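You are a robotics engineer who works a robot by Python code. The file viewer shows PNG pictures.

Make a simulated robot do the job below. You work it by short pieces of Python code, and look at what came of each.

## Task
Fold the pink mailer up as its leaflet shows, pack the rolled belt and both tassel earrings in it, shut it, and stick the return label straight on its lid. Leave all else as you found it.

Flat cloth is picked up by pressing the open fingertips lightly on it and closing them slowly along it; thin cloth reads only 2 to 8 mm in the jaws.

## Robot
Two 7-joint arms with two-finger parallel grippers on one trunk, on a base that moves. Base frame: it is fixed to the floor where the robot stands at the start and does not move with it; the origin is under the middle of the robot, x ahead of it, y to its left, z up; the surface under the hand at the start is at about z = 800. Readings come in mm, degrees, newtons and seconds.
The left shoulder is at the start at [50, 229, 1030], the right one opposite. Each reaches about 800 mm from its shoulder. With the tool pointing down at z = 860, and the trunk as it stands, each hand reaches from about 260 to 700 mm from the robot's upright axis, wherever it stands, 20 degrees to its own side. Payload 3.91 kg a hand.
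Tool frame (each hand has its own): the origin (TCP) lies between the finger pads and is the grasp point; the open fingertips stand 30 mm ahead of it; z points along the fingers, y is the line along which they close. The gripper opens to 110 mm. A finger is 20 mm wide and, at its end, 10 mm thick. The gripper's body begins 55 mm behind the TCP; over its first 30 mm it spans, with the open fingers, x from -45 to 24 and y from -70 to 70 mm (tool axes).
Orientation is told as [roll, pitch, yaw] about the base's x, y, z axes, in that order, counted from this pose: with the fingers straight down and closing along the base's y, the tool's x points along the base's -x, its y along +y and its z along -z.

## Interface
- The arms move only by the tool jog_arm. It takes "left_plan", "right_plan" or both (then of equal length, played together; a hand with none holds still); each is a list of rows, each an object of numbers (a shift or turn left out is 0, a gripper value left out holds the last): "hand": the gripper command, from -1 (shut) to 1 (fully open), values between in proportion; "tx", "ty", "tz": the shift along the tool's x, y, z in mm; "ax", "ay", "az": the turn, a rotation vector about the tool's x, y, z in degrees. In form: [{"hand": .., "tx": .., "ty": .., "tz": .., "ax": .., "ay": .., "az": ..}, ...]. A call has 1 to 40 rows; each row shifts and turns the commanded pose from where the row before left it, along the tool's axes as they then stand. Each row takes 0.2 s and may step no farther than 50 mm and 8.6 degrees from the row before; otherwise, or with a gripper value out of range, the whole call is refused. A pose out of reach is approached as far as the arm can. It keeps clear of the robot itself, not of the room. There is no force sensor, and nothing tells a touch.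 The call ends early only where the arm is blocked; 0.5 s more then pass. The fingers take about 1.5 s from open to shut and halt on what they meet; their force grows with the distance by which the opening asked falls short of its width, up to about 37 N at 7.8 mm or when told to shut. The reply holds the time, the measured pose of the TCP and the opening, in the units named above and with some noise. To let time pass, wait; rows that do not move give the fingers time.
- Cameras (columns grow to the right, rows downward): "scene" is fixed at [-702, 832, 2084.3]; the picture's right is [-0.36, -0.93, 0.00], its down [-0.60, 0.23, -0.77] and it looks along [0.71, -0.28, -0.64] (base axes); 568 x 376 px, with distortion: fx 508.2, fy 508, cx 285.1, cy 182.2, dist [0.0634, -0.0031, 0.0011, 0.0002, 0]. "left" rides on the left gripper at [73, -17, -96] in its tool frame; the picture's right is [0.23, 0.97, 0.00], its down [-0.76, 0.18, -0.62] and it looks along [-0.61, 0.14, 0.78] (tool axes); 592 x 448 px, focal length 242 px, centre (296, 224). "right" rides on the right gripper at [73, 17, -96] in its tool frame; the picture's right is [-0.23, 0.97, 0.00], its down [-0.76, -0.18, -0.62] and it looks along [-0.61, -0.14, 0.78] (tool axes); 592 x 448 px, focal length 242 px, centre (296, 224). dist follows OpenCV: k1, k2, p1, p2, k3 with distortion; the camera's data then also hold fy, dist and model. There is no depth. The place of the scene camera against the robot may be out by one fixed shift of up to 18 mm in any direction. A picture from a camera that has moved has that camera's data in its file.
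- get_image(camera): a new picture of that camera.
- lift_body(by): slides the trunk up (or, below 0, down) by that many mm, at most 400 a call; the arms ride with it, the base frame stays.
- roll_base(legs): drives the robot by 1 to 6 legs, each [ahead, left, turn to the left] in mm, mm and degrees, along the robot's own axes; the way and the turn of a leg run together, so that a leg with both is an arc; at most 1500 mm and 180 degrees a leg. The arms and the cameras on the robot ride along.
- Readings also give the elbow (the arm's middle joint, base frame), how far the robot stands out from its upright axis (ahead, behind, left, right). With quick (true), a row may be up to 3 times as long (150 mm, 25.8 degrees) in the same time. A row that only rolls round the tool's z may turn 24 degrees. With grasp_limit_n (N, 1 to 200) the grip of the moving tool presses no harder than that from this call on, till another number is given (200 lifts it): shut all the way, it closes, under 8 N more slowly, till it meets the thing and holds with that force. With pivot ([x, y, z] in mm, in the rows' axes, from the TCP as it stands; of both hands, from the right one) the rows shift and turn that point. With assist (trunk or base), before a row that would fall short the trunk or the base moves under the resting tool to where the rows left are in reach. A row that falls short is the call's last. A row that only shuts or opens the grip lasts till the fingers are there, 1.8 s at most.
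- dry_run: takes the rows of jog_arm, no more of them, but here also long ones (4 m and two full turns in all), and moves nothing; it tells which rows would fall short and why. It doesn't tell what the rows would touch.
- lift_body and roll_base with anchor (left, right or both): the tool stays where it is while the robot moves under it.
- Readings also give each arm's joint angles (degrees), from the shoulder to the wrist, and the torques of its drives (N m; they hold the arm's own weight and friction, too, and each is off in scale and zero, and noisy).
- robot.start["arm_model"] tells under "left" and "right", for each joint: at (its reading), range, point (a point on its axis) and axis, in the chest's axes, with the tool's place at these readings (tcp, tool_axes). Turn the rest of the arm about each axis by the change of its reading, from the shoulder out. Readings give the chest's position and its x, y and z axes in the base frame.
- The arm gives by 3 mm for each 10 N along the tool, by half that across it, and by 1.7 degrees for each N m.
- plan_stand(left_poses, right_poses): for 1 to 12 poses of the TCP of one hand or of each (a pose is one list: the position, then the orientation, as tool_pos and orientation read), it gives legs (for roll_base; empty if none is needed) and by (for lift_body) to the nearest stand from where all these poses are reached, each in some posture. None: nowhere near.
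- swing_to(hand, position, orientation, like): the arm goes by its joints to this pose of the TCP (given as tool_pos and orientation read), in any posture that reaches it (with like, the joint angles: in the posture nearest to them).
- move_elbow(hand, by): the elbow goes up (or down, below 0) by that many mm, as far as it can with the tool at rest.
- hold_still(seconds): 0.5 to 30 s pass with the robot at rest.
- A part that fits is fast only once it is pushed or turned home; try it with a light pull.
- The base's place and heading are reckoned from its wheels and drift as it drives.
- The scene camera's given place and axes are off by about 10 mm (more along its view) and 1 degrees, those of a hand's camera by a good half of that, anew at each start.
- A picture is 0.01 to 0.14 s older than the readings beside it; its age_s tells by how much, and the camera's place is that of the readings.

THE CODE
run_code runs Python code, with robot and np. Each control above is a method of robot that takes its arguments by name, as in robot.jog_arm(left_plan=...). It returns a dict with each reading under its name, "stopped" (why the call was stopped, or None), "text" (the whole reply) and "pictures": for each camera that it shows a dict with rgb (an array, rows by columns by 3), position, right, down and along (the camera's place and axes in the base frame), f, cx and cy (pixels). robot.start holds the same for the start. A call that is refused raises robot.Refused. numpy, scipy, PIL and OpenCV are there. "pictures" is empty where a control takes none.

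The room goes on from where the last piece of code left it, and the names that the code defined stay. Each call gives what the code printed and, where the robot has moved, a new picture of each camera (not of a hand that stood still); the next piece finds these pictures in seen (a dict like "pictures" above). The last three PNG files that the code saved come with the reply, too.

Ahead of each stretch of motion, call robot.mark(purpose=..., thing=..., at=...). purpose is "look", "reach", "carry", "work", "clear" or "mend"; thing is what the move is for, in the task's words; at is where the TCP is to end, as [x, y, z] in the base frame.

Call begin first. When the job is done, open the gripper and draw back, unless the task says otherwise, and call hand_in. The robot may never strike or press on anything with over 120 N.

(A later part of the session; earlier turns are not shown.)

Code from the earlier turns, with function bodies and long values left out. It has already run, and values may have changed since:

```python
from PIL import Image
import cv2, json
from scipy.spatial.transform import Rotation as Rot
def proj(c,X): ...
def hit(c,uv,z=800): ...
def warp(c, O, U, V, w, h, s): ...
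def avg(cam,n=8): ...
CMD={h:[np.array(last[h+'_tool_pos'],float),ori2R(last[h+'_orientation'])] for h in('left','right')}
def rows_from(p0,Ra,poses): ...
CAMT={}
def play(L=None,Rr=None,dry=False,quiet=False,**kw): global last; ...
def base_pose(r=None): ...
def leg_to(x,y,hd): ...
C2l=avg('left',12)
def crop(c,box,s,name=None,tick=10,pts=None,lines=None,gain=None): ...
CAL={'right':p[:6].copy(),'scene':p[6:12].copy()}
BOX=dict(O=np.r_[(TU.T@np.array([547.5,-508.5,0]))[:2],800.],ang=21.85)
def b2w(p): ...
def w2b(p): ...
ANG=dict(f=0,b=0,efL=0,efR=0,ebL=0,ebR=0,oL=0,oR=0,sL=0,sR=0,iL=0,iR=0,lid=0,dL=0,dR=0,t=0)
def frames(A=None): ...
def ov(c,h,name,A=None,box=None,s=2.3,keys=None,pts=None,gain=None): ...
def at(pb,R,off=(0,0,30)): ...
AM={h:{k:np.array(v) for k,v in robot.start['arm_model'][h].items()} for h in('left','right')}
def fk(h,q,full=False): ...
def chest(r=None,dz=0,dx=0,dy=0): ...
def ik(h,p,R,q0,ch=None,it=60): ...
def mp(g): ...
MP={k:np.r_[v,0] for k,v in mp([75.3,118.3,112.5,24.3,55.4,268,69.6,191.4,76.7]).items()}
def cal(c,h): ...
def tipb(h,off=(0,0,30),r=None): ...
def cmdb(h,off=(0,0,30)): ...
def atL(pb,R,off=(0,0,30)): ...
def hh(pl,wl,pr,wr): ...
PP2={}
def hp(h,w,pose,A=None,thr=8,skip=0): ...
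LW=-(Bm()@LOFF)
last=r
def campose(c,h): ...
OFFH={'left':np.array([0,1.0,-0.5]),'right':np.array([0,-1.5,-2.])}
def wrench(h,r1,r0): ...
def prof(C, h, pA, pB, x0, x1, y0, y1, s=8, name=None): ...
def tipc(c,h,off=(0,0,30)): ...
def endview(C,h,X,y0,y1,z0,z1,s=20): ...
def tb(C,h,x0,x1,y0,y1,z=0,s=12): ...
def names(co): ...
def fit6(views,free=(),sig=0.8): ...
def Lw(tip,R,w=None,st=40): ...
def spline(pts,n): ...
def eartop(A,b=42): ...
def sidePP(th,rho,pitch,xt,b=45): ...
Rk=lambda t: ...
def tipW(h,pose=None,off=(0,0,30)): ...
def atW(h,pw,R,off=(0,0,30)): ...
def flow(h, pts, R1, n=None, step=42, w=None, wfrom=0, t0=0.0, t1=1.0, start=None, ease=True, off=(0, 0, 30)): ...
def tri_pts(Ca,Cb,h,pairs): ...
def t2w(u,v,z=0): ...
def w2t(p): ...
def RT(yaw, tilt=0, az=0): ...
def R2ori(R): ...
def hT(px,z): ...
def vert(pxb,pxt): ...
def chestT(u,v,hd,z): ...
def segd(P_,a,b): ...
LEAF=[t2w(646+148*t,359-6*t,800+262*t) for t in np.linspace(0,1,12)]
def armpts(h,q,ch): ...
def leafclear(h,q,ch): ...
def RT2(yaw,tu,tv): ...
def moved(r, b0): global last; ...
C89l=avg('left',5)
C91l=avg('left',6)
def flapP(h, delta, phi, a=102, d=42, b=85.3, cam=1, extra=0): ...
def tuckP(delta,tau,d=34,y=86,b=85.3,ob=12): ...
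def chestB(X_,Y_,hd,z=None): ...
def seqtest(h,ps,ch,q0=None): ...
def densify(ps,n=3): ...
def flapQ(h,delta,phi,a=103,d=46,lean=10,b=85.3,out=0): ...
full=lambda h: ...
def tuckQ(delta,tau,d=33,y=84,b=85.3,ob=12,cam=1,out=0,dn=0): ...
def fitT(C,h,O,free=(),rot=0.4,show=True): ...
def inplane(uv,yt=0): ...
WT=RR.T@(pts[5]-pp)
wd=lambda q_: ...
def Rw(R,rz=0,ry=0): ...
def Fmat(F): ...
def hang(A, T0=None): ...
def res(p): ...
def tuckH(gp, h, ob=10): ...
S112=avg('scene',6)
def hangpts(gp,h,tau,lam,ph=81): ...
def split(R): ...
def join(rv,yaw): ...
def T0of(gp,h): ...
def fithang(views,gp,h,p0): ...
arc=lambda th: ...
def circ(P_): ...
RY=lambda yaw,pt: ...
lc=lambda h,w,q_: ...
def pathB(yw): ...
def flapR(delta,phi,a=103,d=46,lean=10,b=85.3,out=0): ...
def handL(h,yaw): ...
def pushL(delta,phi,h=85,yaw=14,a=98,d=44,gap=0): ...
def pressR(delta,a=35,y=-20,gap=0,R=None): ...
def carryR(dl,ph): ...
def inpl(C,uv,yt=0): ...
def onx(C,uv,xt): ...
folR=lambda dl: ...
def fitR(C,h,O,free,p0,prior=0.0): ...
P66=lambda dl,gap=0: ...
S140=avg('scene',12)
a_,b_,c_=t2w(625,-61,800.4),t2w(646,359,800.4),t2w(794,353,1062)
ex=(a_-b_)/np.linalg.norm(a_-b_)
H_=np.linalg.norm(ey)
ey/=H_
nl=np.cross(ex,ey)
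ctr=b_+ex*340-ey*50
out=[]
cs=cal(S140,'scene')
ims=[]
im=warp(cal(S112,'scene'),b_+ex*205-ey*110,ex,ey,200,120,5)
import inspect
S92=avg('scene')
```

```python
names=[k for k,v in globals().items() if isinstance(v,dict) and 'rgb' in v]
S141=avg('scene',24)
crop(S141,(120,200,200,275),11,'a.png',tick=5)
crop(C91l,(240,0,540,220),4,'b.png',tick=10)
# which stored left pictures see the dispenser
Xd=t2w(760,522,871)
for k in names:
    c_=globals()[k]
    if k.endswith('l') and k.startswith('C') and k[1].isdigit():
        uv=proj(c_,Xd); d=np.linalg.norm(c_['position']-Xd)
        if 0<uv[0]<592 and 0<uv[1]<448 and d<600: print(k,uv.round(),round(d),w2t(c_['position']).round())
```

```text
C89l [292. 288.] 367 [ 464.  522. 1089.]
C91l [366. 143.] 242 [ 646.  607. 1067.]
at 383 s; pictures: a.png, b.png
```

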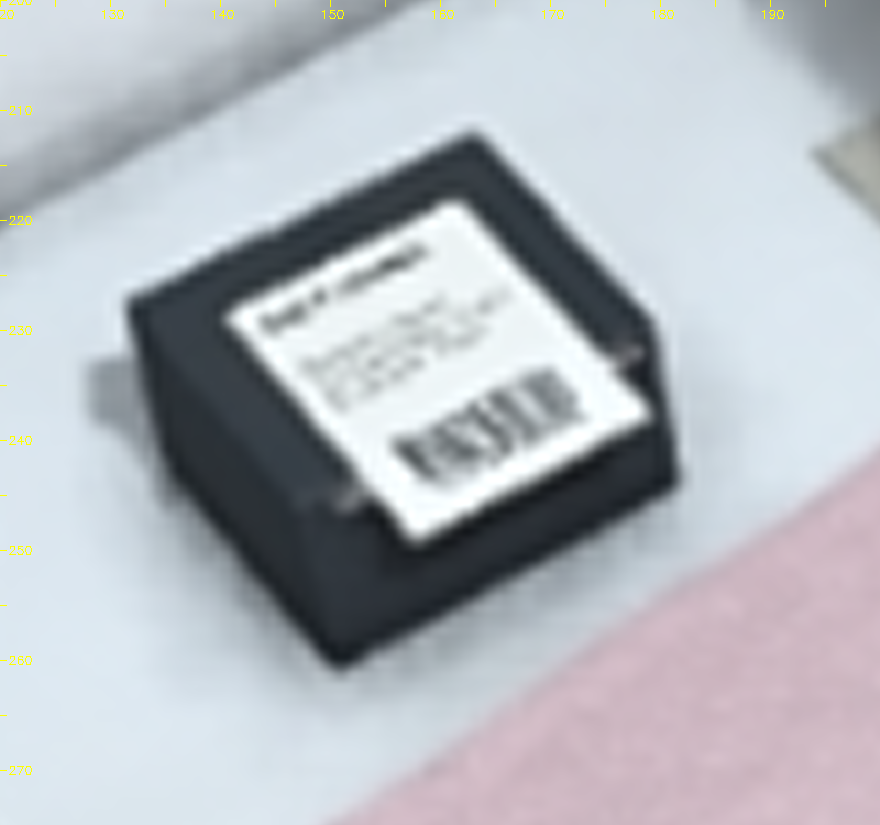

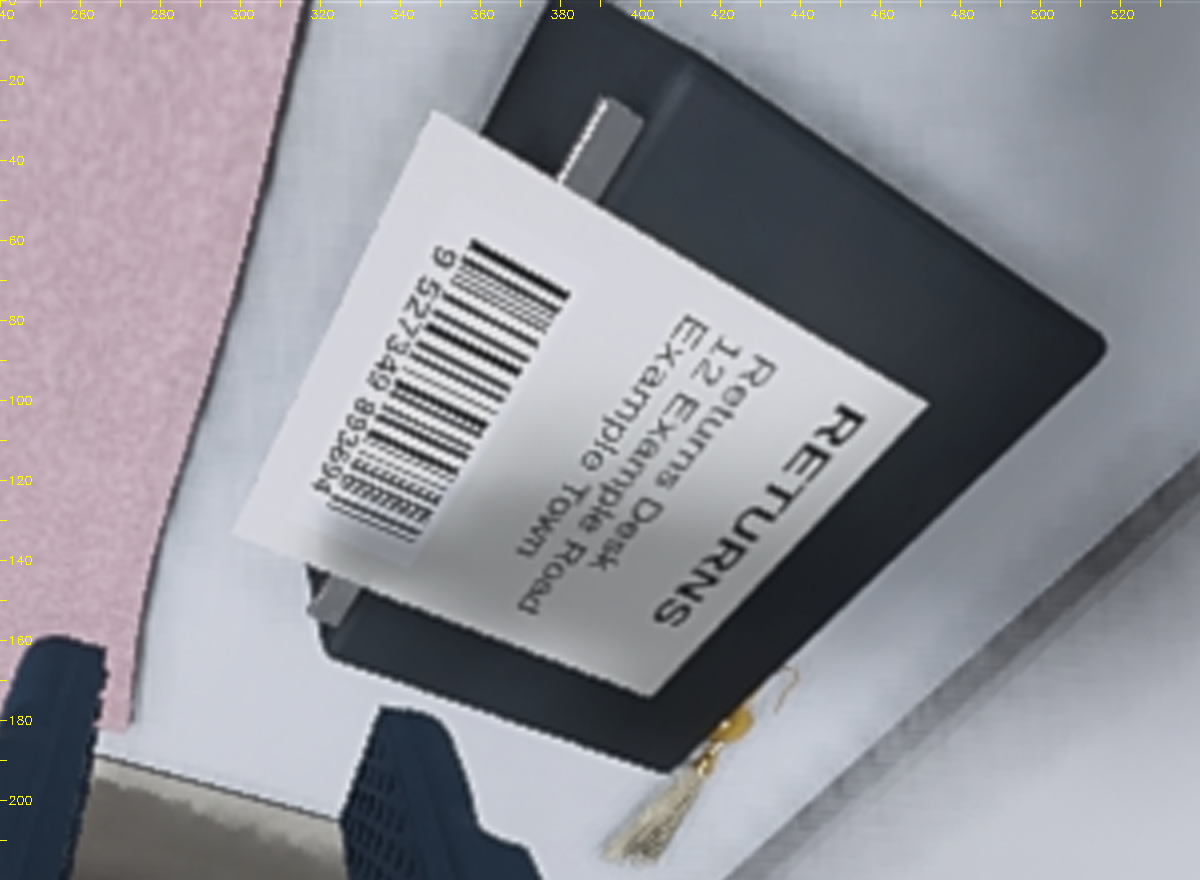

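```python
crop(C89l,(230,220,360,360),8,'a.png',tick=10)
crop(S141,(270,170,320,215),18,'b.png',tick=5)
print(np.array(last['chest position']), base_pose())
print(robot.start['text'][:3000])
```

```text
[ 176.4 -263.9 1153.2] [ 179.7 -260.8   30.2]
time_s: 0.0
left_tool_pos: [351.8, 454.6, 1101.0]
left_orientation: [0.0, -0.1, 0.0]
left_gripper_width: 110.1
left_joint angles: [-0.6, 120.5, 20.4, 90.3, 122.1, -106.7, 10.9]
left_joint torques: [5.54, 10.87, 5.12, -2.54, -0.01, -0.03, 0.05]
left_elbow: [73.6, 493.0, 1192.7]
right_tool_pos: [459.8, 20.4, 1053.2]
right_orientation: [-0.1, 0.0, 0.0]
right_gripper_width: 109.9
right_joint angles: [105.4, 3.6, -70.6, 69.2, -81.9, 114.1, -110.0]
right_joint torques: [15.11, 1.5, 4.78, -0.49, 0.01, -0.07, -0.01]
right_elbow: [348.0, -231.7, 1119.8]
trunk travel left (down, up): [-250.0, 253.0]
robot x, y, heading: [2.0, 2.5, -0.0]
stands out: [505.0, 295.0, 558.0, 299.0]
chest position: [0.0, -1.1, 1030.3]
chest axes: [[1.0, 0.0, 0.0], [0.0, 1.0, 0.0], [0.0, 0.0, 1.0]]
at 383 s; pictures: a.png, b.png
```

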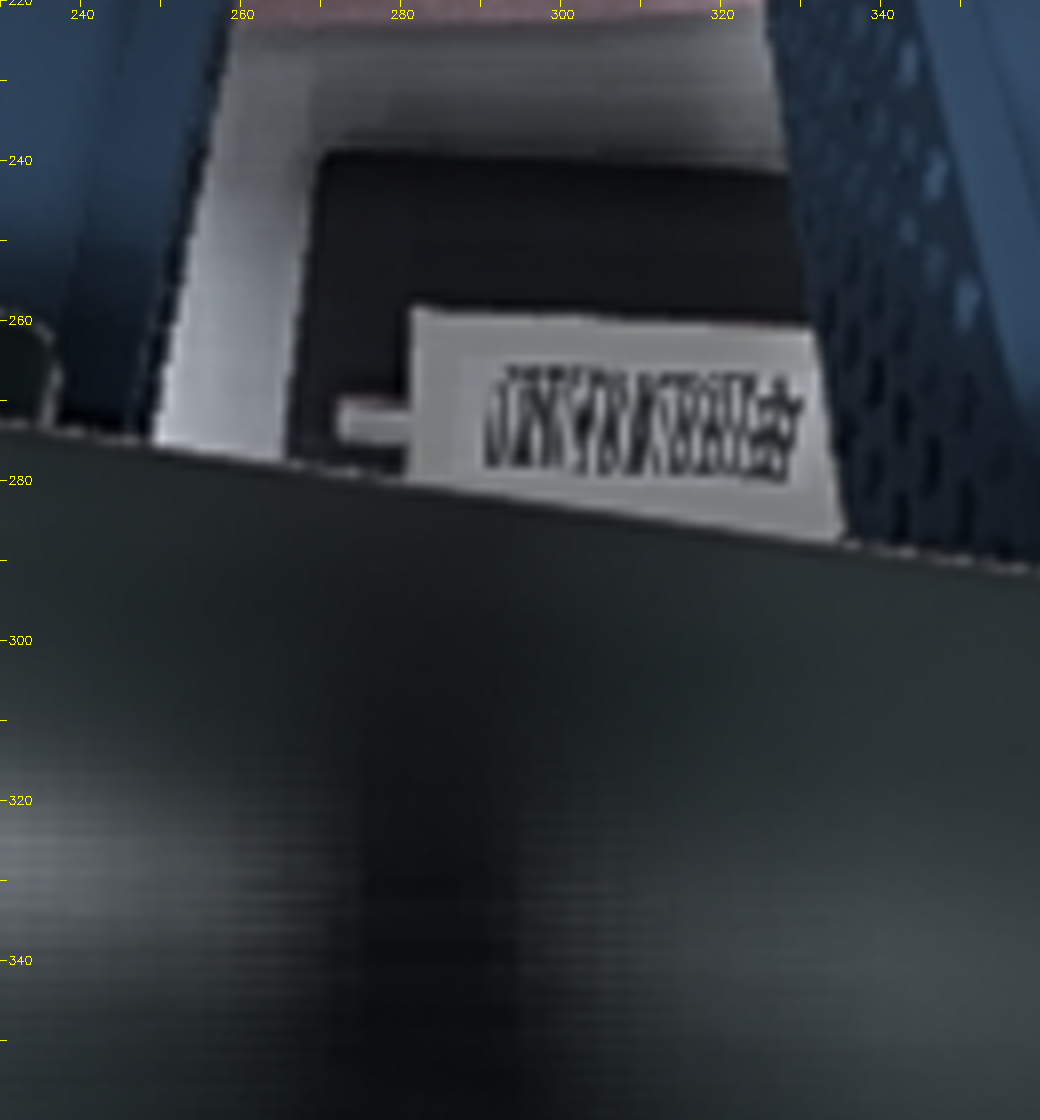

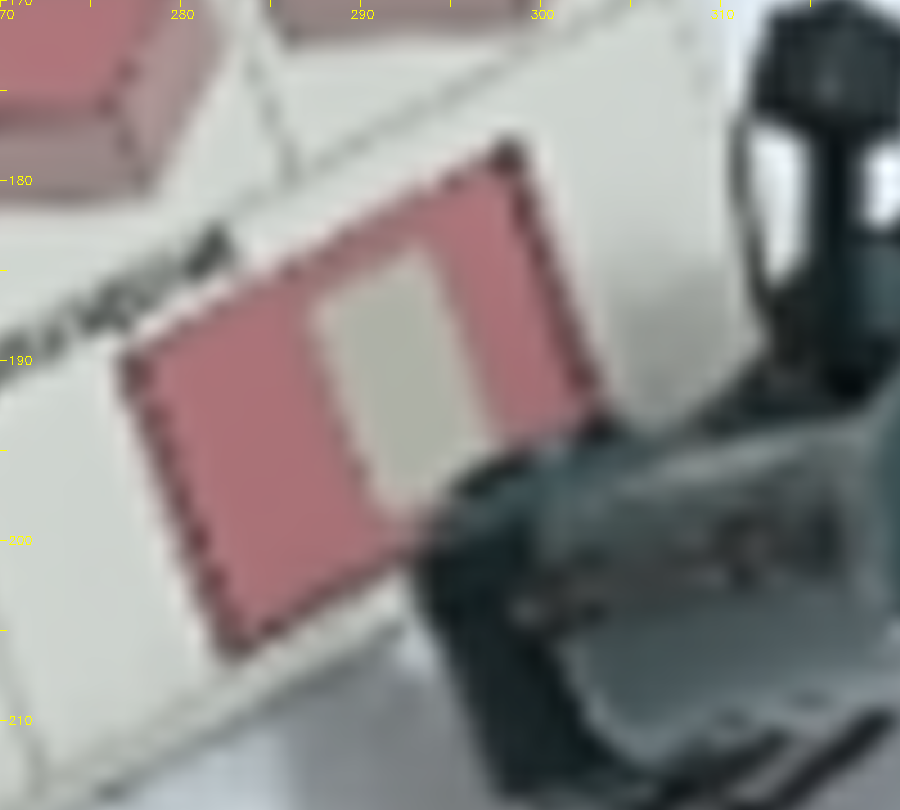

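```python
from scipy.optimize import least_squares
def labpts(p):
    u,v,z,yaw,w,l,pit=p[:7]
    a=np.array([np.cos(np.radians(yaw))*np.cos(np.radians(pit)),np.sin(np.radians(yaw))*np.cos(np.radians(pit)),np.sin(np.radians(pit))]); b=np.array([-np.sin(np.radians(yaw)),np.cos(np.radians(yaw)),0])
    o=np.array([u,v,z]); f=lambda q_:t2w(*q_)
    return dict(nl=f(o+b*w/2),nr=f(o-b*w/2),fl=f(o+b*w/2+a*l),fr=f(o-b*w/2+a*l))
obsL=[(C91l,'left',dict(nl=(348.3,27.5),fl=(472.3,101),fr=(403,174.5),nr=(298,132.5))),(C89l,'left',dict(nr=(281.8,258.5))),(S141,'scene',dict(nl=(157.5,249.6),nr=(179.3,237.8),fr=(161.6,217.9),fl=(140,228.7)))]
def res_(p):
    Q=labpts(p); r=[]
    for C_,h,O in obsL:
        c_=cal(C_,h); d=t2w(p[7],p[8],p[9]) if h=='left' else 0
        for k,uv in O.items(): r+=list((proj(c_,Q[k]+d)-uv)/(0.8 if h=='left' else 0.4))
    r+=[(p[7]+13)/10,(p[8]-14)/10,p[9]/3]
    return np.array(r)
s_=least_squares(res_,[720,522,872,-3,75,113,0,-13,14,0]); print(s_.x.round(1),np.sqrt(np.diag(np.linalg.inv(s_.jac.T@s_.jac))).round(1)); print(s_.fun.round(1))
pl_=s_.x
c_=cal(C91l,'left'); d_=t2w(*pl_[7:10])
for nm,uv in dict(bar_fl=(391.5,24),bar_bl=(401,29.5),bar_fr=(316.5,152.5),bar_br=(324,156.5),top_fl=(413,14),top_bl=(517,86),top_br=(408,194),top_fr=(322,164)).items():
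    print(nm,w2t(hit(c_,uv,pl_[2]+pl_[9]-1)-d_).round(1))
```

```text
[709.6 530.2 874.9  -2.8  75.5 112.4   2.4  -8.7   9.3  -0.9] [3.  1.5 3.2 0.3 0.7 2.1 1.3 2.8 1.4 2.8]
[ 0.2 -1.1  0.1  0.6 -0.4  0.1  0.3 -0.6 -2.7  0.6  1.4 -1.  -1.   0.1 -1.6  0.9  1.2  0.1  0.4 -0.5 -0.3]
bar_fl [736.5 578.3 873.9]
bar_bl [744.  578.2 873.9]
bar_fr [731.  478.9 873.9]
bar_br [739.3 477.3 873.9]
top_fl [745.9 587.  873.9]
top_bl [851.7 581.9 873.9]
top_br [849.3 463.7 873.9]
top_fr [741.2 469.2 873.9]
at 383 s; pictures: none, as the robot has not moved
```

```python
for h in AM: print(h,AM[h]['range'].tolist())
print('WT',WT,'LW',LW,'LEAF',np.round([w2t(p_) for p_ in LEAF[:6]]), len(LEAF))
pp,RR,pts,axs=fk('left',last['left_joint angles'],True); print(pts.round(),pp.round(), np.linalg.norm(np.diff(pts,axis=0),axis=1).round(), (RR.T@(pts-pp).T).T.round())
print(last['text'])
```

```text
left [[-66.0, 170.0], [-23.0, 147.0], [-147.0, 147.0], [2.0, 144.0], [-164.0, 164.0], [-115.0, 115.0], [-172.0, 172.0]]
right [[-66.0, 170.0], [-23.0, 147.0], [-147.0, 147.0], [2.0, 144.0], [-164.0, 164.0], [-115.0, 115.0], [-172.0, 172.0]]
WT [   0.11259358    0.01451539 -190.        ] LW [ 0.55119353 -2.4384802   1.8       ] LEAF [[646. 359. 800.]
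 [659. 358. 824.]
 [673. 358. 848.]
 [686. 357. 871.]
 [700. 357. 895.]
 [713. 356. 919.]] 12
[[  50.  165.    0.]
 [  50.  229.    0.]
 [ 113.  297.   -1.]
 [ 271.  447.  -18.]
 [ 344.  438.  -82.]
 [ 479.  385. -225.]
 [ 468.  331. -232.]] [ 442.  200. -249.] [ 64.  93. 218.  98. 204.  55.] [[ 167.  428.   79.]
 [ 156.  438.   16.]
 [ 157.  388.  -62.]
 [ 147.  258. -236.]
 [ 102.  171. -234.]
 [  -0.   -0. -190.]
 [   0.   -0. -135.]]
time_s: 382.9
left_tool_pos: [458.0, 134.3, 905.7]
left_orientation: [61.1, 74.7, 171.0]
left_gripper_width: 7.6
left_joint angles: [89.2, 47.2, -136.1, 74.8, -163.1, -77.5, 59.1]
left_joint torques: [12.17, 0.24, 5.07, -1.18, 0.69, -0.71, 0.01]
left_elbow: [184.1, 261.7, 1134.9]
right_tool_pos: [526.0, -20.0, 902.6]
right_orientation: [0.3, -0.3, 21.8]
right_gripper_width: 0.1
right_joint angles: [101.7, 4.6, -115.2, 89.7, -77.3, 66.1, -91.8]
right_joint torques: [11.51, 0.19, 3.25, -1.17, -0.08, -0.4, 0.02]
right_elbow: [604.0, -287.6, 1208.6]
right joints allow a turn about the tool's z of: [280.0, -80.0]
trunk travel left (down, up): [-374.0, 129.0]
robot x, y, heading: [179.7, -260.8, 30.2]
stands out: [532.0, 295.0, 518.0, 297.0]
chest position: [176.4, -263.9, 1153.2]
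chest axes: [[0.8632, 0.5048, 0.0005], [-0.5048, 0.8632, 0.0001], [-0.0004, -0.0004, 1.0]]
at 383 s; pictures: none, as the robot has not moved
```

```python
def RP(azw,tilt,side,roll=0):
    # fingers level towards world azimuth azw, tipped down by tilt, jaws one above the other; side +1: camera on the left
    a=np.radians(azw); t=np.radians(tilt); d=np.array([np.cos(a)*np.cos(t),np.sin(a)*np.cos(t),-np.sin(t)]); l=side*np.array([-np.sin(a),np.cos(a),0])
    return np.c_[l,np.cross(d,l),d]@Rot.from_euler('z',roll,degrees=True).as_matrix()
def allik(h,p,R,ch,n=14,seed=0):
    g=np.random.default_rng(seed); out=[]
    for i in range(n):
        rg=AM[h]['range']; q,e,el=ik(h,p,R,rg.mean(1)+(g.random(7)-.5)*(rg[:,1]-rg[:,0])*0.8,ch,it=80)
        if e<1.5 and not any(np.abs(q-o[0]).max()<45 for o in out): out.append((q,armpts(h,q,ch)[0][3]))
    return out
for side in(1,-1):
    R_=RP(21.8-3,12,side)
    for (u_,v_,hd_,z_) in[(70,100,8.4,1153),(70,200,8.4,1153),(70,300,8.4,1153)]:
        ch_=chestT(u_,v_,hd_,z_); 
        print(side,(u_,v_,hd_),[(q.round().astype(int).tolist(),w2t(e).round().tolist()) for q,e in allik('left',atW('left',t2w(720,538,874),R_),R_,ch_)])
    R_=RP(BOX['ang'],12,side)
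    for (X_,Y_,hd_) in[(-520,-60,0),(-520,-100,20),(-560,-100,20)]:
        ch_=chestB(X_,Y_,hd_)
        print(' box',side,(X_,Y_,hd_),w2t(ch_[0]).round(),[(q.round().astype(int).tolist(),w2b(e).round().tolist()) for q,e in allik('left',atL([-32,-19.5,85],R_),R_,ch_)])
print(w2b(np.r_[base_pose()[:2],0]))
```

```text
1 (70, 100, 8.4) [([64, 50, -94, 68, 112, 18, -116], [243.0, 585.0, 1060.0]), ([32, 2, 29, 68, -129, 43, 25], [259.0, 380.0, 899.0]), ([27, 25, -7, 68, 66, -22, -132], [213.0, 483.0, 912.0]), ([39, 44, -47, 68, 11, -3, -44], [212.0, 560.0, 981.0]), ([63, 50, -92, 68, -69, -17, 63], [241.0, 585.0, 1057.0]), ([29, 33, -20, 68, -111, 14, 58], [207.0, 515.0, 932.0])]
1 (70, 200, 8.4) [([75, 43, -112, 79, 141, 34, -136], [283.0, 665.0, 1085.0]), ([26, -10, 24, 79, -142, 39, 32], [243.0, 409.0, 886.0]), ([22, 13, -5, 79, 34, -24, -111], [209.0, 518.0, 881.0]), ([29, 31, -32, 79, 6, -17, -55], [209.0, 604.0, 924.0]), ([61, 45, -89, 79, -37, -27, 28], [257.0, 668.0, 1041.0])]
1 (70, 300, 8.4) [([77, 33, -115, 84, 154, 46, -146], [322.0, 723.0, 1083.0]), ([20, 2, -10, 84, 8, -25, -93], [209.0, 558.0, 869.0]), ([20, -14, 9, 84, -158, 30, 51], [217.0, 478.0, 877.0]), ([59, 36, -88, 84, -27, -39, 14], [286.0, 730.0, 1019.0])]
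 box 1 (-520, -60, 0) [ -11. -166. 1153.] [([62, 23, -107, 114, 158, 96, -166], [-220.0, 272.0, 206.0]), ([-3, 1, -39, 114, -53, -50, -41], [-473.0, 160.0, 39.0])]
 box 1 (-520, -100, 20) [ -19. -206. 1153.] [([69, 10, -113, 104, 162, 80, -163], [-299.0, 260.0, 233.0]), ([6, -3, -47, 104, -40, -42, -49], [-502.0, 118.0, 44.0])]
 box 1 (-560, -100, 20) [ -58. -198. 1153.] [([70, 8, -110, 96, 163, 73, -163], [-333.0, 250.0, 236.0]), ([15, -3, -49, 96, -38, -43, -43], [-498.0, 132.0, 55.0])]
-1 (70, 100, 8.4) [([59, 50, -85, 68, 111, 14, 60], [235.0, 584.0, 1045.0]), ([27, 25, -7, 68, -114, 22, -132], [213.0, 483.0, 912.0]), ([65, 50, -96, 68, -68, -18, -115], [244.0, 585.0, 1063.0]), ([39, -7, 47, 68, 41, -52, 13], [293.0, 339.0, 922.0])]
-1 (70, 200, 8.4) [([65, 45, -95, 79, 142, 29, 32], [263.0, 668.0, 1052.0]), ([22, 7, 2, 79, -143, 28, -121], [214.0, 491.0, 876.0]), ([75, 43, -112, 79, -39, -34, -136], [283.0, 665.0, 1086.0]), ([32, -19, 39, 79, 35, -46, 19], [267.0, 369.0, 909.0])]
-1 (70, 300, 8.4) [([60, 36, -89, 84, 153, 39, 15], [287.0, 731.0, 1021.0]), ([20, -12, 6, 84, -160, 29, -124], [215.0, 490.0, 874.0]), ([78, 33, -116, 84, -25, -46, -144], [324.0, 722.0, 1087.0])]
 box -1 (-520, -60, 0) [ -11. -166. 1153.] [([15, 16, -57, 114, 133, 68, -24], [-388.0, 240.0, 61.0]), ([-5, -2, -36, 114, -53, -47, 135], [-485.0, 144.0, 40.0]), ([77, 16, -123, 114, -10, -100, -150], [-182.0, 239.0, 273.0])]
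 box -1 (-520, -100, 20) [ -19. -206. 1153.] [([24, 9, -66, 104, 142, 57, -27], [-441.0, 205.0, 71.0]), ([5, -4, -46, 104, -40, -41, 129], [-506.0, 111.0, 44.0]), ([81, 3, -125, 104, -10, -83, -149], [-269.0, 235.0, 291.0])]
 box -1 (-560, -100, 20) [ -58. -198. 1153.] [([27, 5, -63, 96, 144, 52, -28], [-460.0, 190.0, 77.0]), ([12, -6, -46, 96, -38, -41, 132], [-507.0, 114.0, 53.0]), ([82, 2, -124, 96, -8, -76, -149], [-306.0, 227.0, 294.0])]
[-415.65618767 -184.15804802 -803.38559049]
at 383 s; pictures: none, as the robot has not moved
```

```python
print({h:(cmdb(h).round(1),w2t(tipW(h)).round()) for h in CMD}, w2t(base_pose()[:2]))
RL_=RP(21.8-3,12,1)
Lp=flow('left',[b2w([-66,150,135]),t2w(545,-5,955),t2w(600,86,960)],RL_,t0=0.08,n=20,w=34,wfrom=3)
Rp=flow('right',[b2w([-30,-6,100]),b2w([-25,-40,200])],RY(5,0),n=8,t0=0.25)
for q_,o_ in zip(Lp,seqtest('left',Lp,chest())): print(w2t(tipW('left',q_[:2])).round(),o_[0].round().astype(int),round(o_[1],1),'leaf',lc('left',34,q_)[0],round(leafclear('left',o_[0],chest())),hp('left',34,q_,thr=15))
Rp2=Rp+[Rp[-1]]*(len(Lp)-len(Rp))
print([hh(a_,34,b_,0)[0] for a_,b_ in zip(Lp,Rp2)])
print(robot.dry_run(left_plan=rows_from(*CMD['left'],Lp),right_plan=rows_from(*CMD['right'],Rp2))['text'])
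```

```text
{'left': (array([-68.2, 126. , 100.8]), array([475., -79., 904.])), 'right': (array([-30.3,  -6.1,  66.5]), array([ 484., -216.,  870.]))} [  69.99617158 -308.8839037     0.        ]
[475. -75. 909.] [  91   47 -138   74 -162  -79   59] 0.0 leaf 123.4 296 {}
[476. -69. 920.] [  92   49 -138   75 -161  -79   60] 0.0 leaf 130.1 296 {}
[478. -62. 930.] [  91   52 -135   78 -159  -77   64] 0.0 leaf 139.4 301 {}
[482. -55. 939.] [  90   56 -133   80 -157  -74   68] 0.0 leaf 147.0 306 {}
[489. -47. 946.] [  88   58 -130   82 -155  -72   71] 0.0 leaf 151.7 310 {}
[498. -40. 950.] [  86   61 -127   83 -152  -69   74] 0.0 leaf 153.8 314 {}
[508. -33. 952.] [  83   62 -124   85 -149  -66   76] 0.0 leaf 152.4 319 {}
[518. -26. 954.] [  81   64 -121   86 -146  -63   78] 0.0 leaf 145.0 324 {}
[528. -19. 955.] [  78   65 -118   88 -143  -59   80] 0.0 leaf 137.4 331 {}
[538. -11. 955.] [  76   67 -115   90 -139  -54   81] 0.0 leaf 130.1 338 {}
[547.  -3. 955.] [  73   68 -111   92 -134  -50   81] 0.0 leaf 123.4 346 {}
[556.   6. 955.] [  70   69 -107   94 -129  -45   81] 0.0 leaf 117.6 351 {}
[563.  15. 956.] [  67   70 -103   97 -124  -40   79] 0.0 leaf 112.8 353 {}
[570.  25. 956.] [  64   72  -99   99 -117  -36   77] 0.0 leaf 108.8 351 {}
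[577.  36. 957.] [  61   72  -94  101 -108  -31   73] 0.0 leaf 105.7 345 {}
[583.  47. 957.] [ 58  73 -89 103 -96 -27  65] 0.0 leaf 103.2 336 {}
[588.  58. 958.] [ 56  74 -86 105 -80 -24  55] 0.0 leaf 101.3 327 {}
[593.  69. 959.] [ 57  74 -85 107 -62 -23  42] 0.0 leaf 99.7 317 {}
[598.  80. 960.] [ 60  74 -86 108 -44 -24  29] 0.0 leaf 98.4 308 {}
[600.  86. 960.] [ 63  74 -88 110 -26 -27  18] 0.0 leaf 98.8 304 {}
[93.5, 102.8, 113.3, 127.0, 143.8, 163.3, 184.6, 198.5, 204.6, 209.5, 215.3, 222.2, 230.1, 232.5, 232.2, 233.5, 236.5, 241.2, 246.4, 244.9]
every row is in reach
at 383 s; pictures: scene
```

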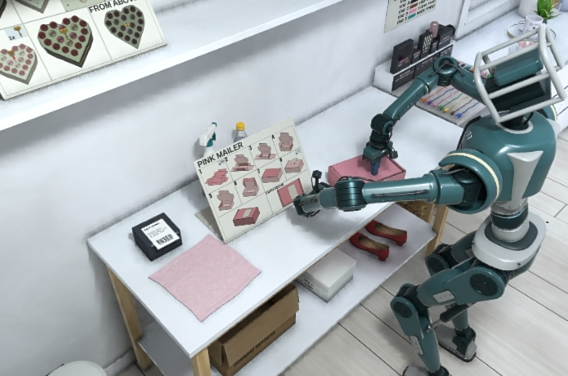

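```python
robot.mark(purpose='clear',thing='pink mailer',at=[float(a) for a in Lp[-1][0]])
r=play(Lp,Rp)
C141r=avg('right'); ov(C141r,'right','a.png')
```

```text
left pos [493.3 294.5 962.4] ori [77.2, 0.1, -70.9] w 33.7 | err [-3.5 -1.2 -2. ] [-0.2  0.8  0.3] q [87, 73, -115, 111, -31, -31, 29]
right pos [ 536.9  -52.2 1032.3] ori [0.2, -0.1, 15.0] w 0.1 | err [-3.6  0.7 -1.1] [ 0.2 -0.   0.3] q [116, 13, -108, 96, -66, 77, -89]
t 387.3 stopped None chest [176.8, -263.6, 1153.2]
at 387 s; pictures: scene, right, left, a.png
```

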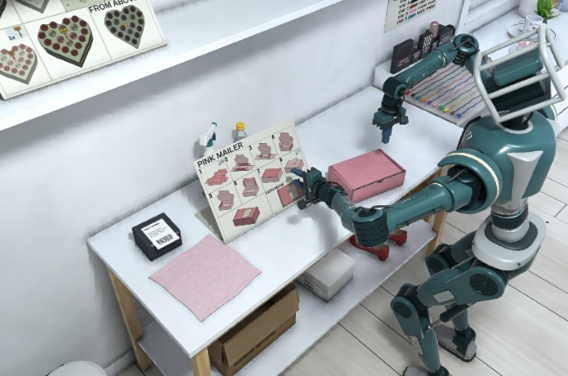

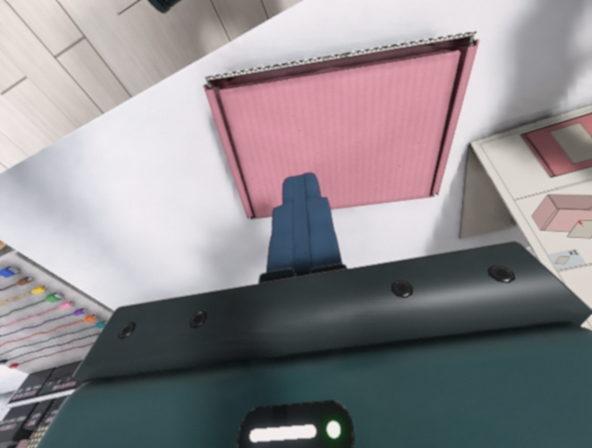

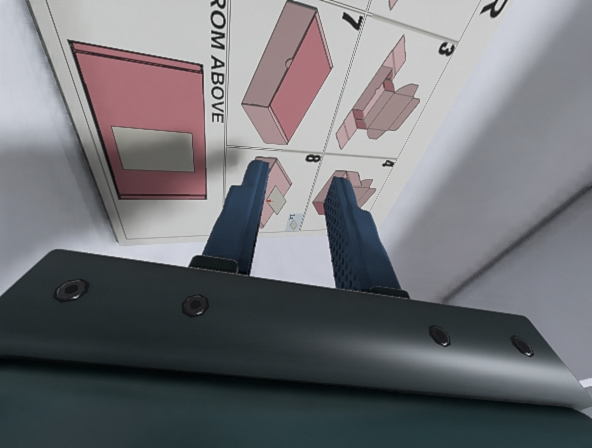

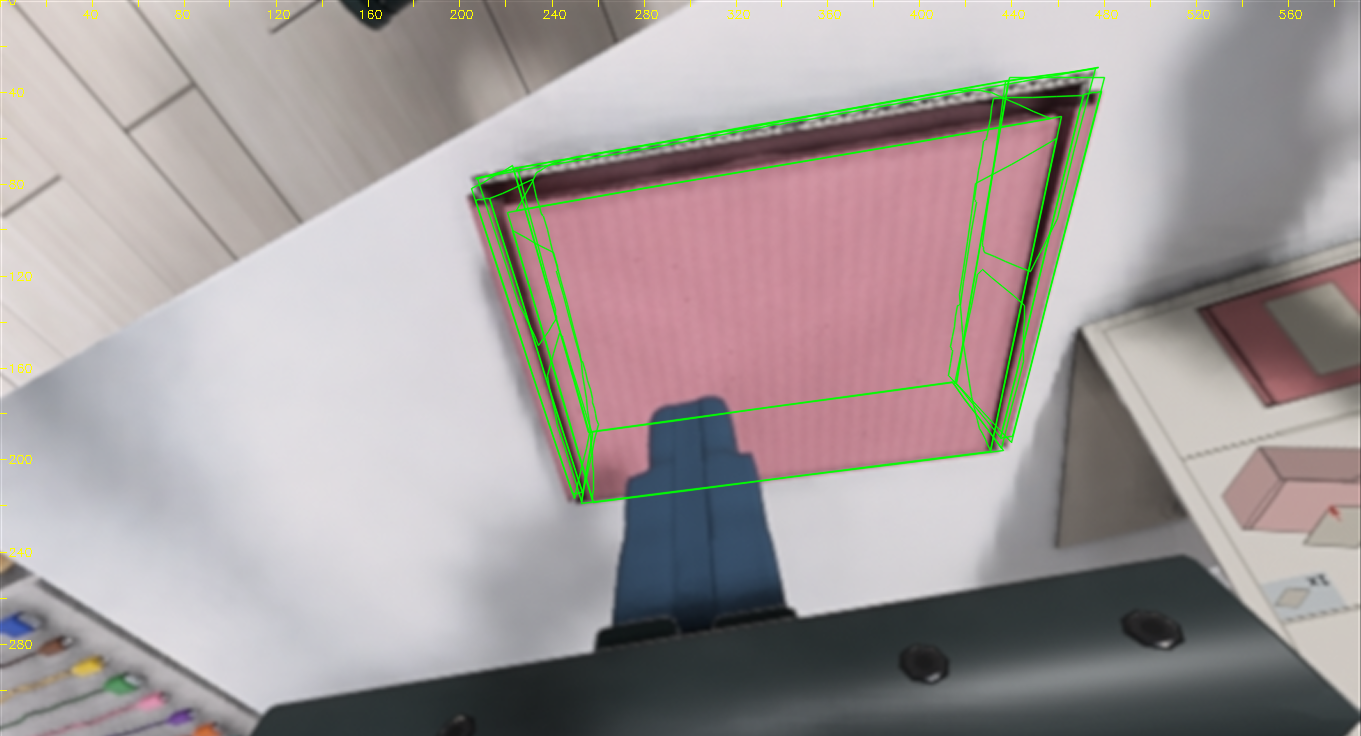

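```python
C141l=avg('left',16); S142=avg('scene',16)
crop(C141l,(50,20,240,220),5.5,'a.png',tick=10)
crop(C141r,(450,90,592,280),6,'b.png',tick=10)
crop(S142,(315,135,415,215),11,'c.png',tick=10)
```

```text
at 387 s; pictures: a.png, b.png, c.png
```

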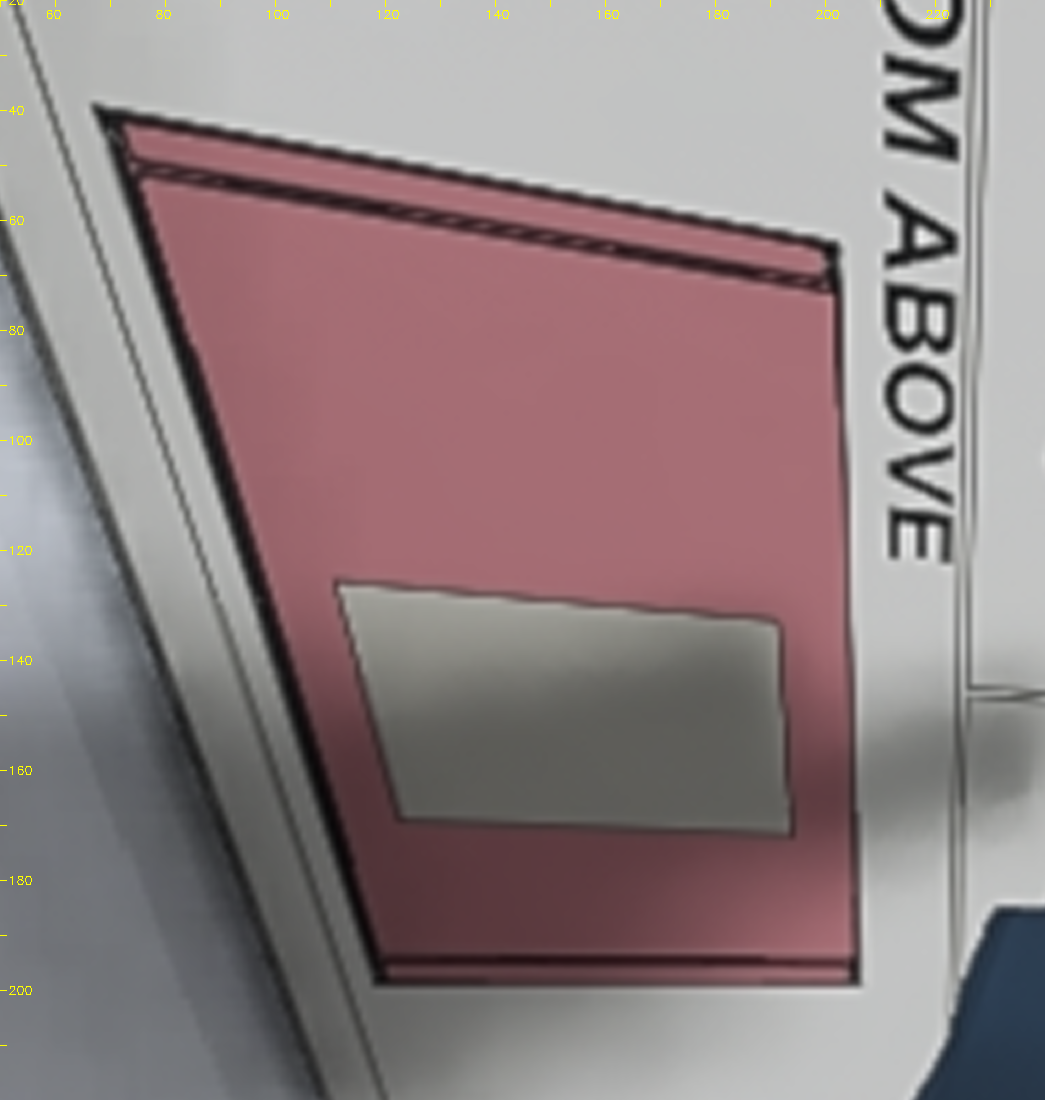

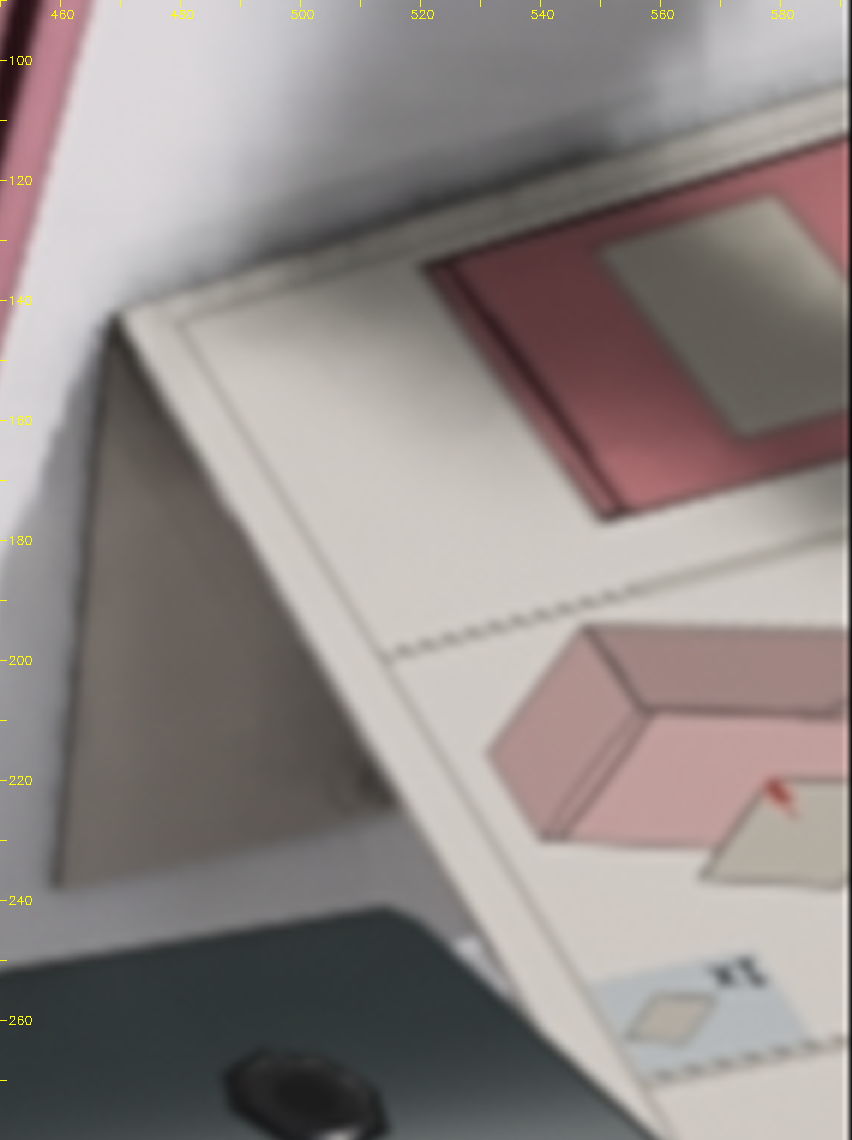

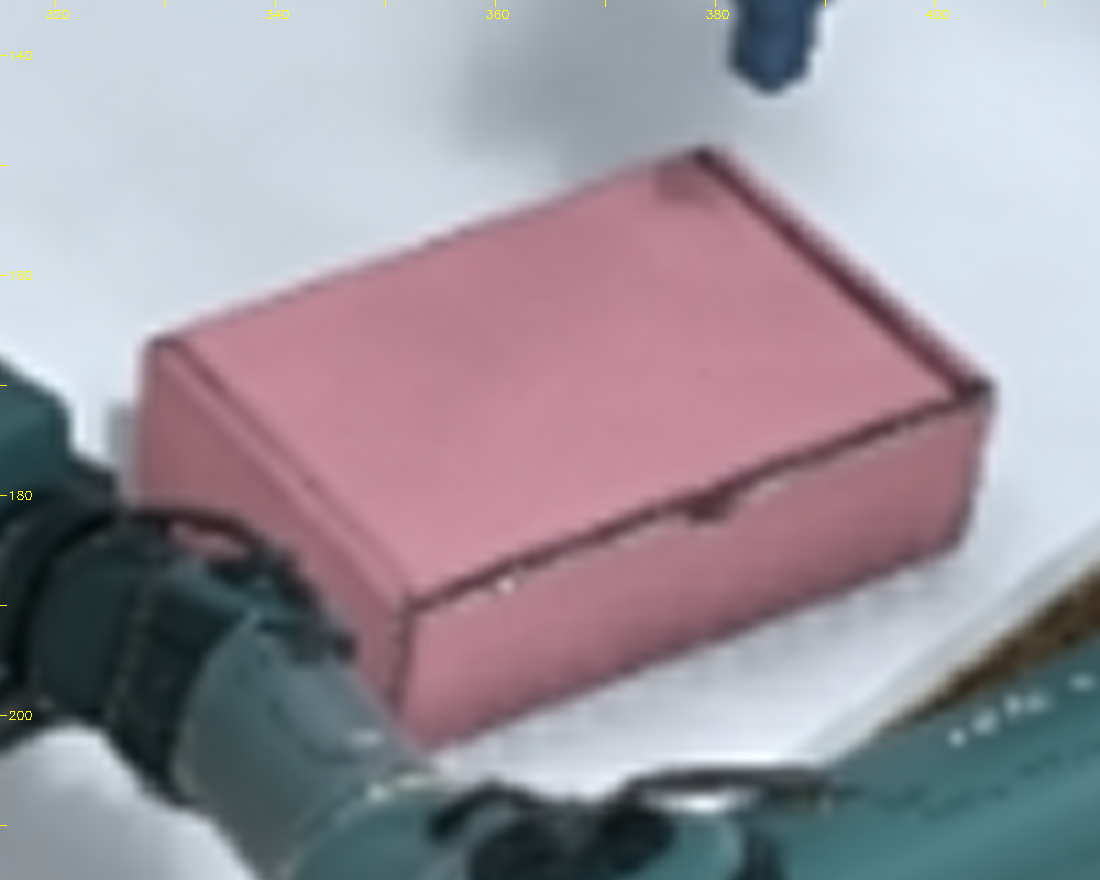

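```python
F_=frames(); O_,a_,b_,n_=F_['lid']; print(O_.round(1),a_.round(3),b_.round(3),n_.round(3),PP2['lid'].min(0),PP2['lid'].max(0))
print({k:np.round(v,1).tolist() for k,v in MP.items()} if len(MP)<40 else list(MP))
Wl=PP2['lid'].max(0)-PP2['lid'].min(0)
H_=cv2.getPerspectiveTransform(np.float32([(75.5,52),(202.3,72.3),(206,194.8),(119,194.3)]),np.float32([(0,1),(1,1),(1,-1),(0,-1)]))
q_=cv2.perspectiveTransform(np.float32([[(111,125.5),(191.5,133),(194,172),(122.5,169)]]),H_)[0]; print(q_.round(3))
```

```text
[81.3  0.  71.5] [0. 1. 0.] [-1.     0.    -0.031] [ 0.031 -0.    -1.   ] [-109.    0.] [109.  147.5]
{'bFL': [-75.3, 118.3, 0.0], 'bBL': [75.3, 118.3, 0.0], 'sLF1': [-55.4, 112.5, 0.0], 'sLF2': [-24.3, 112.5, 0.0], 'sLB1': [24.3, 112.5, 0.0], 'sLB2': [55.4, 112.5, 0.0], 'liF': [-69.6, 268.0, 0.0], 'liB': [69.6, 268.0, 0.0], 'loF': [-76.7, 191.4, 0.0], 'bFR': [-75.3, -118.3, 0.0], 'bBR': [75.3, -118.3, 0.0], 'sRF1': [-55.4, -112.5, 0.0], 'sRF2': [-24.3, -112.5, 0.0], 'sRB1': [24.3, -112.5, 0.0], 'sRB2': [55.4, -112.5, 0.0], 'riF': [-69.6, -268.0, 0.0], 'riB': [69.6, -268.0, 0.0], 'roF': [-76.7, -191.4, 0.0], 'fwR': [-147.4, -115.7, 0.0], 'fwL': [-147.4, 115.7, 0.0], 'lfe2': [-129.6, 187.7, 0.0], 'dL1': [212.0, 170.5, 0.0], 'dR1': [212.0, -170.5, 0.0], 'dL2': [265.0, 170.5, 0.0], 'dR2': [265.0, -170.5, 0.0], 'dR3': [287.3, -109.5, 0.0], 'dL3': [287.3, 109.5, 0.0]}
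[[ 0.112  0.167]
 [ 0.867  0.155]
 [ 0.867 -0.526]
 [ 0.109 -0.516]]
at 387 s; pictures: none, as the robot has not moved
```

```python
b0=base_pose(); tg=t2w(58,148); lg=leg_to(tg[0],tg[1],b0[2]); print(lg)
robot.mark(purpose='reach',thing='return label',at=[float(a) for a in CMD['left'][0]+np.r_[tg[:2]-b0[:2],0]])
r=robot.roll_base(legs=[lg]); moved(r,b0); print(r['stopped'],w2t(base_pose()[:2]),base_pose())
C142l=avg('left'); C142r=avg('right')
for h,c_ in(('left',C142l),('right',C142r)):
    p_,R_=campose(c_,h); print(h,(p_-CMD[h][0]).round(1),np.degrees(Rot.from_matrix(R_@CMD[h][1].T).as_rotvec()).round(1))
Q=labpts(pl_); c_=cal(C142l,'left'); uv={k:proj(c_,v_+t2w(*pl_[7:10])) for k,v_ in Q.items()}; print(uv)
crop(C142l,(130,60,350,240),5.5,'a.png',lines=[(uv[a],uv[b]) for a,b in[('nl','nr'),('nr','fr'),('fr','fl'),('fl','nl')]])
```

```text
[54.82520171451173, 453.6486149006865, 0.0]
None [ 52.02802437 154.85262245   0.        ] [ -9.2 163.1  30.5]
left [-0.2  2.3 -2.8] [-0.2  0.7 -0.1]
right [-0.1  2.7 -1. ] [ 0.   0.  -0.1]
{'nl': array([244.79349731,  67.72036864]), 'nr': array([238.30448644, 148.57756358]), 'fl': array([282.63314998,  62.78955665]), 'fr': array([272.76908428, 123.8248719 ])}
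at 392 s; pictures: scene, right, left, a.png
```

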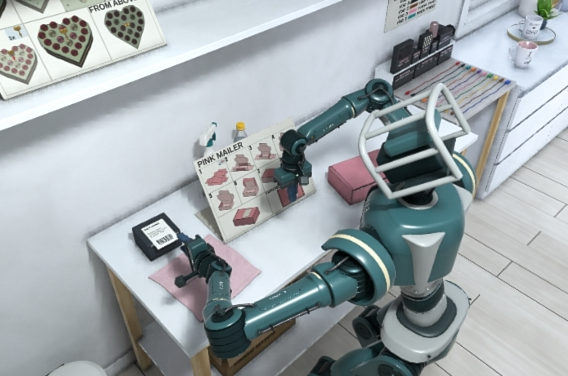

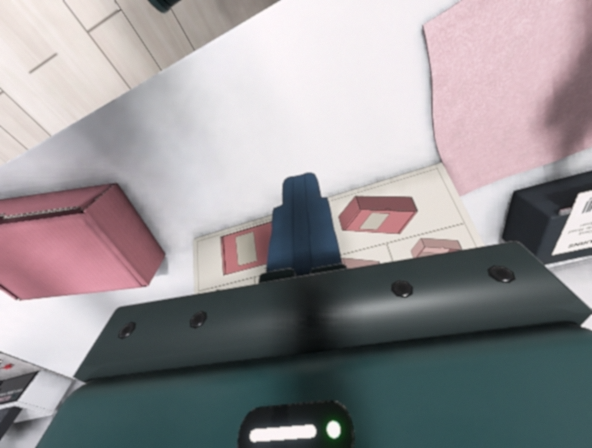

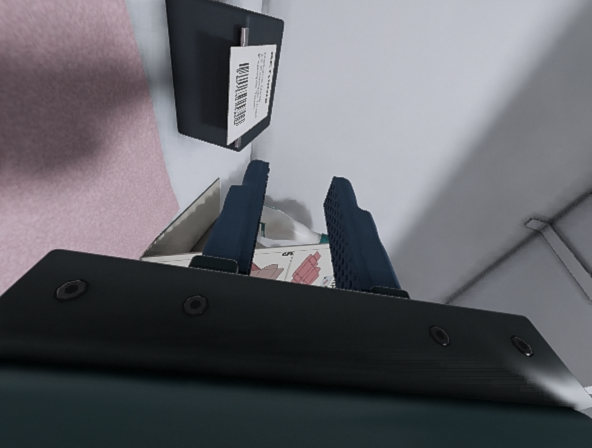

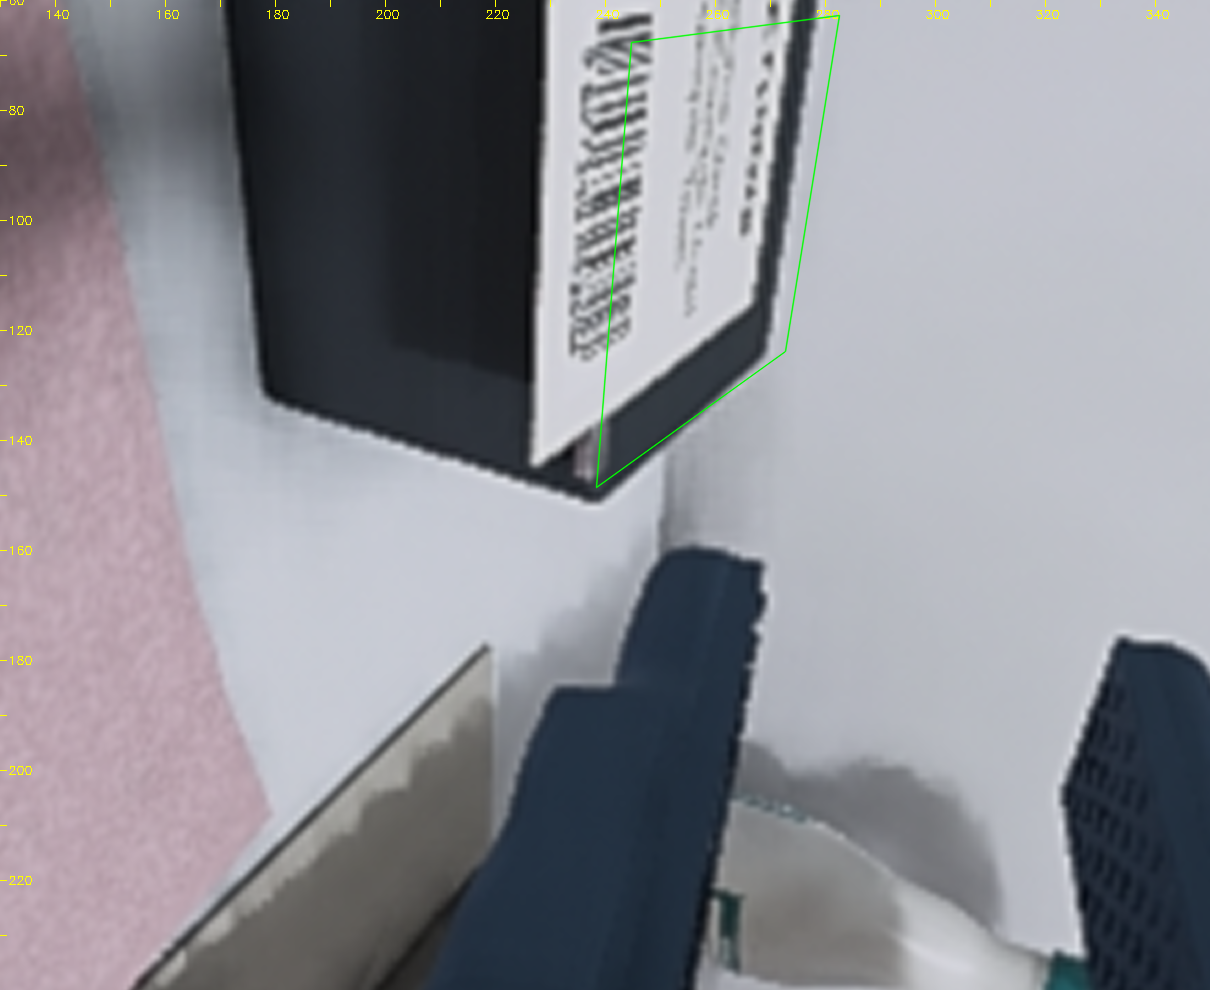

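```python
crop(C142l,(215,15,295,160),7.5,'a.png',tick=5)
def fing(c_,h,w):
    p_,R_=campose(c_,h); p_=p_+(LW if h=='left' else 0); cc=cal(c_,h); L_=[]
    for s in(1,-1):
        P_=[np.array([x_,s*y_,30.]) for x_,y_ in[(-10,w/2),(10,w/2),(10,w/2+10),(-10,w/2+10)]]
        L_+=[(P_[i],P_[(i+1)%4]) for i in range(4)]+[(P_[1],P_[1]-[0,0,27]),(P_[2],P_[2]-[0,0,27]),(P_[0],P_[0]-[0,0,27])]
    return [(proj(cc,p_+R_@a),proj(cc,p_+R_@b)) for a,b in L_]
crop(C142l,(220,140,380,240),6.5,'b.png',lines=fing(C142l,'left',33.7))
```

```text
at 392 s; pictures: a.png, b.png
```

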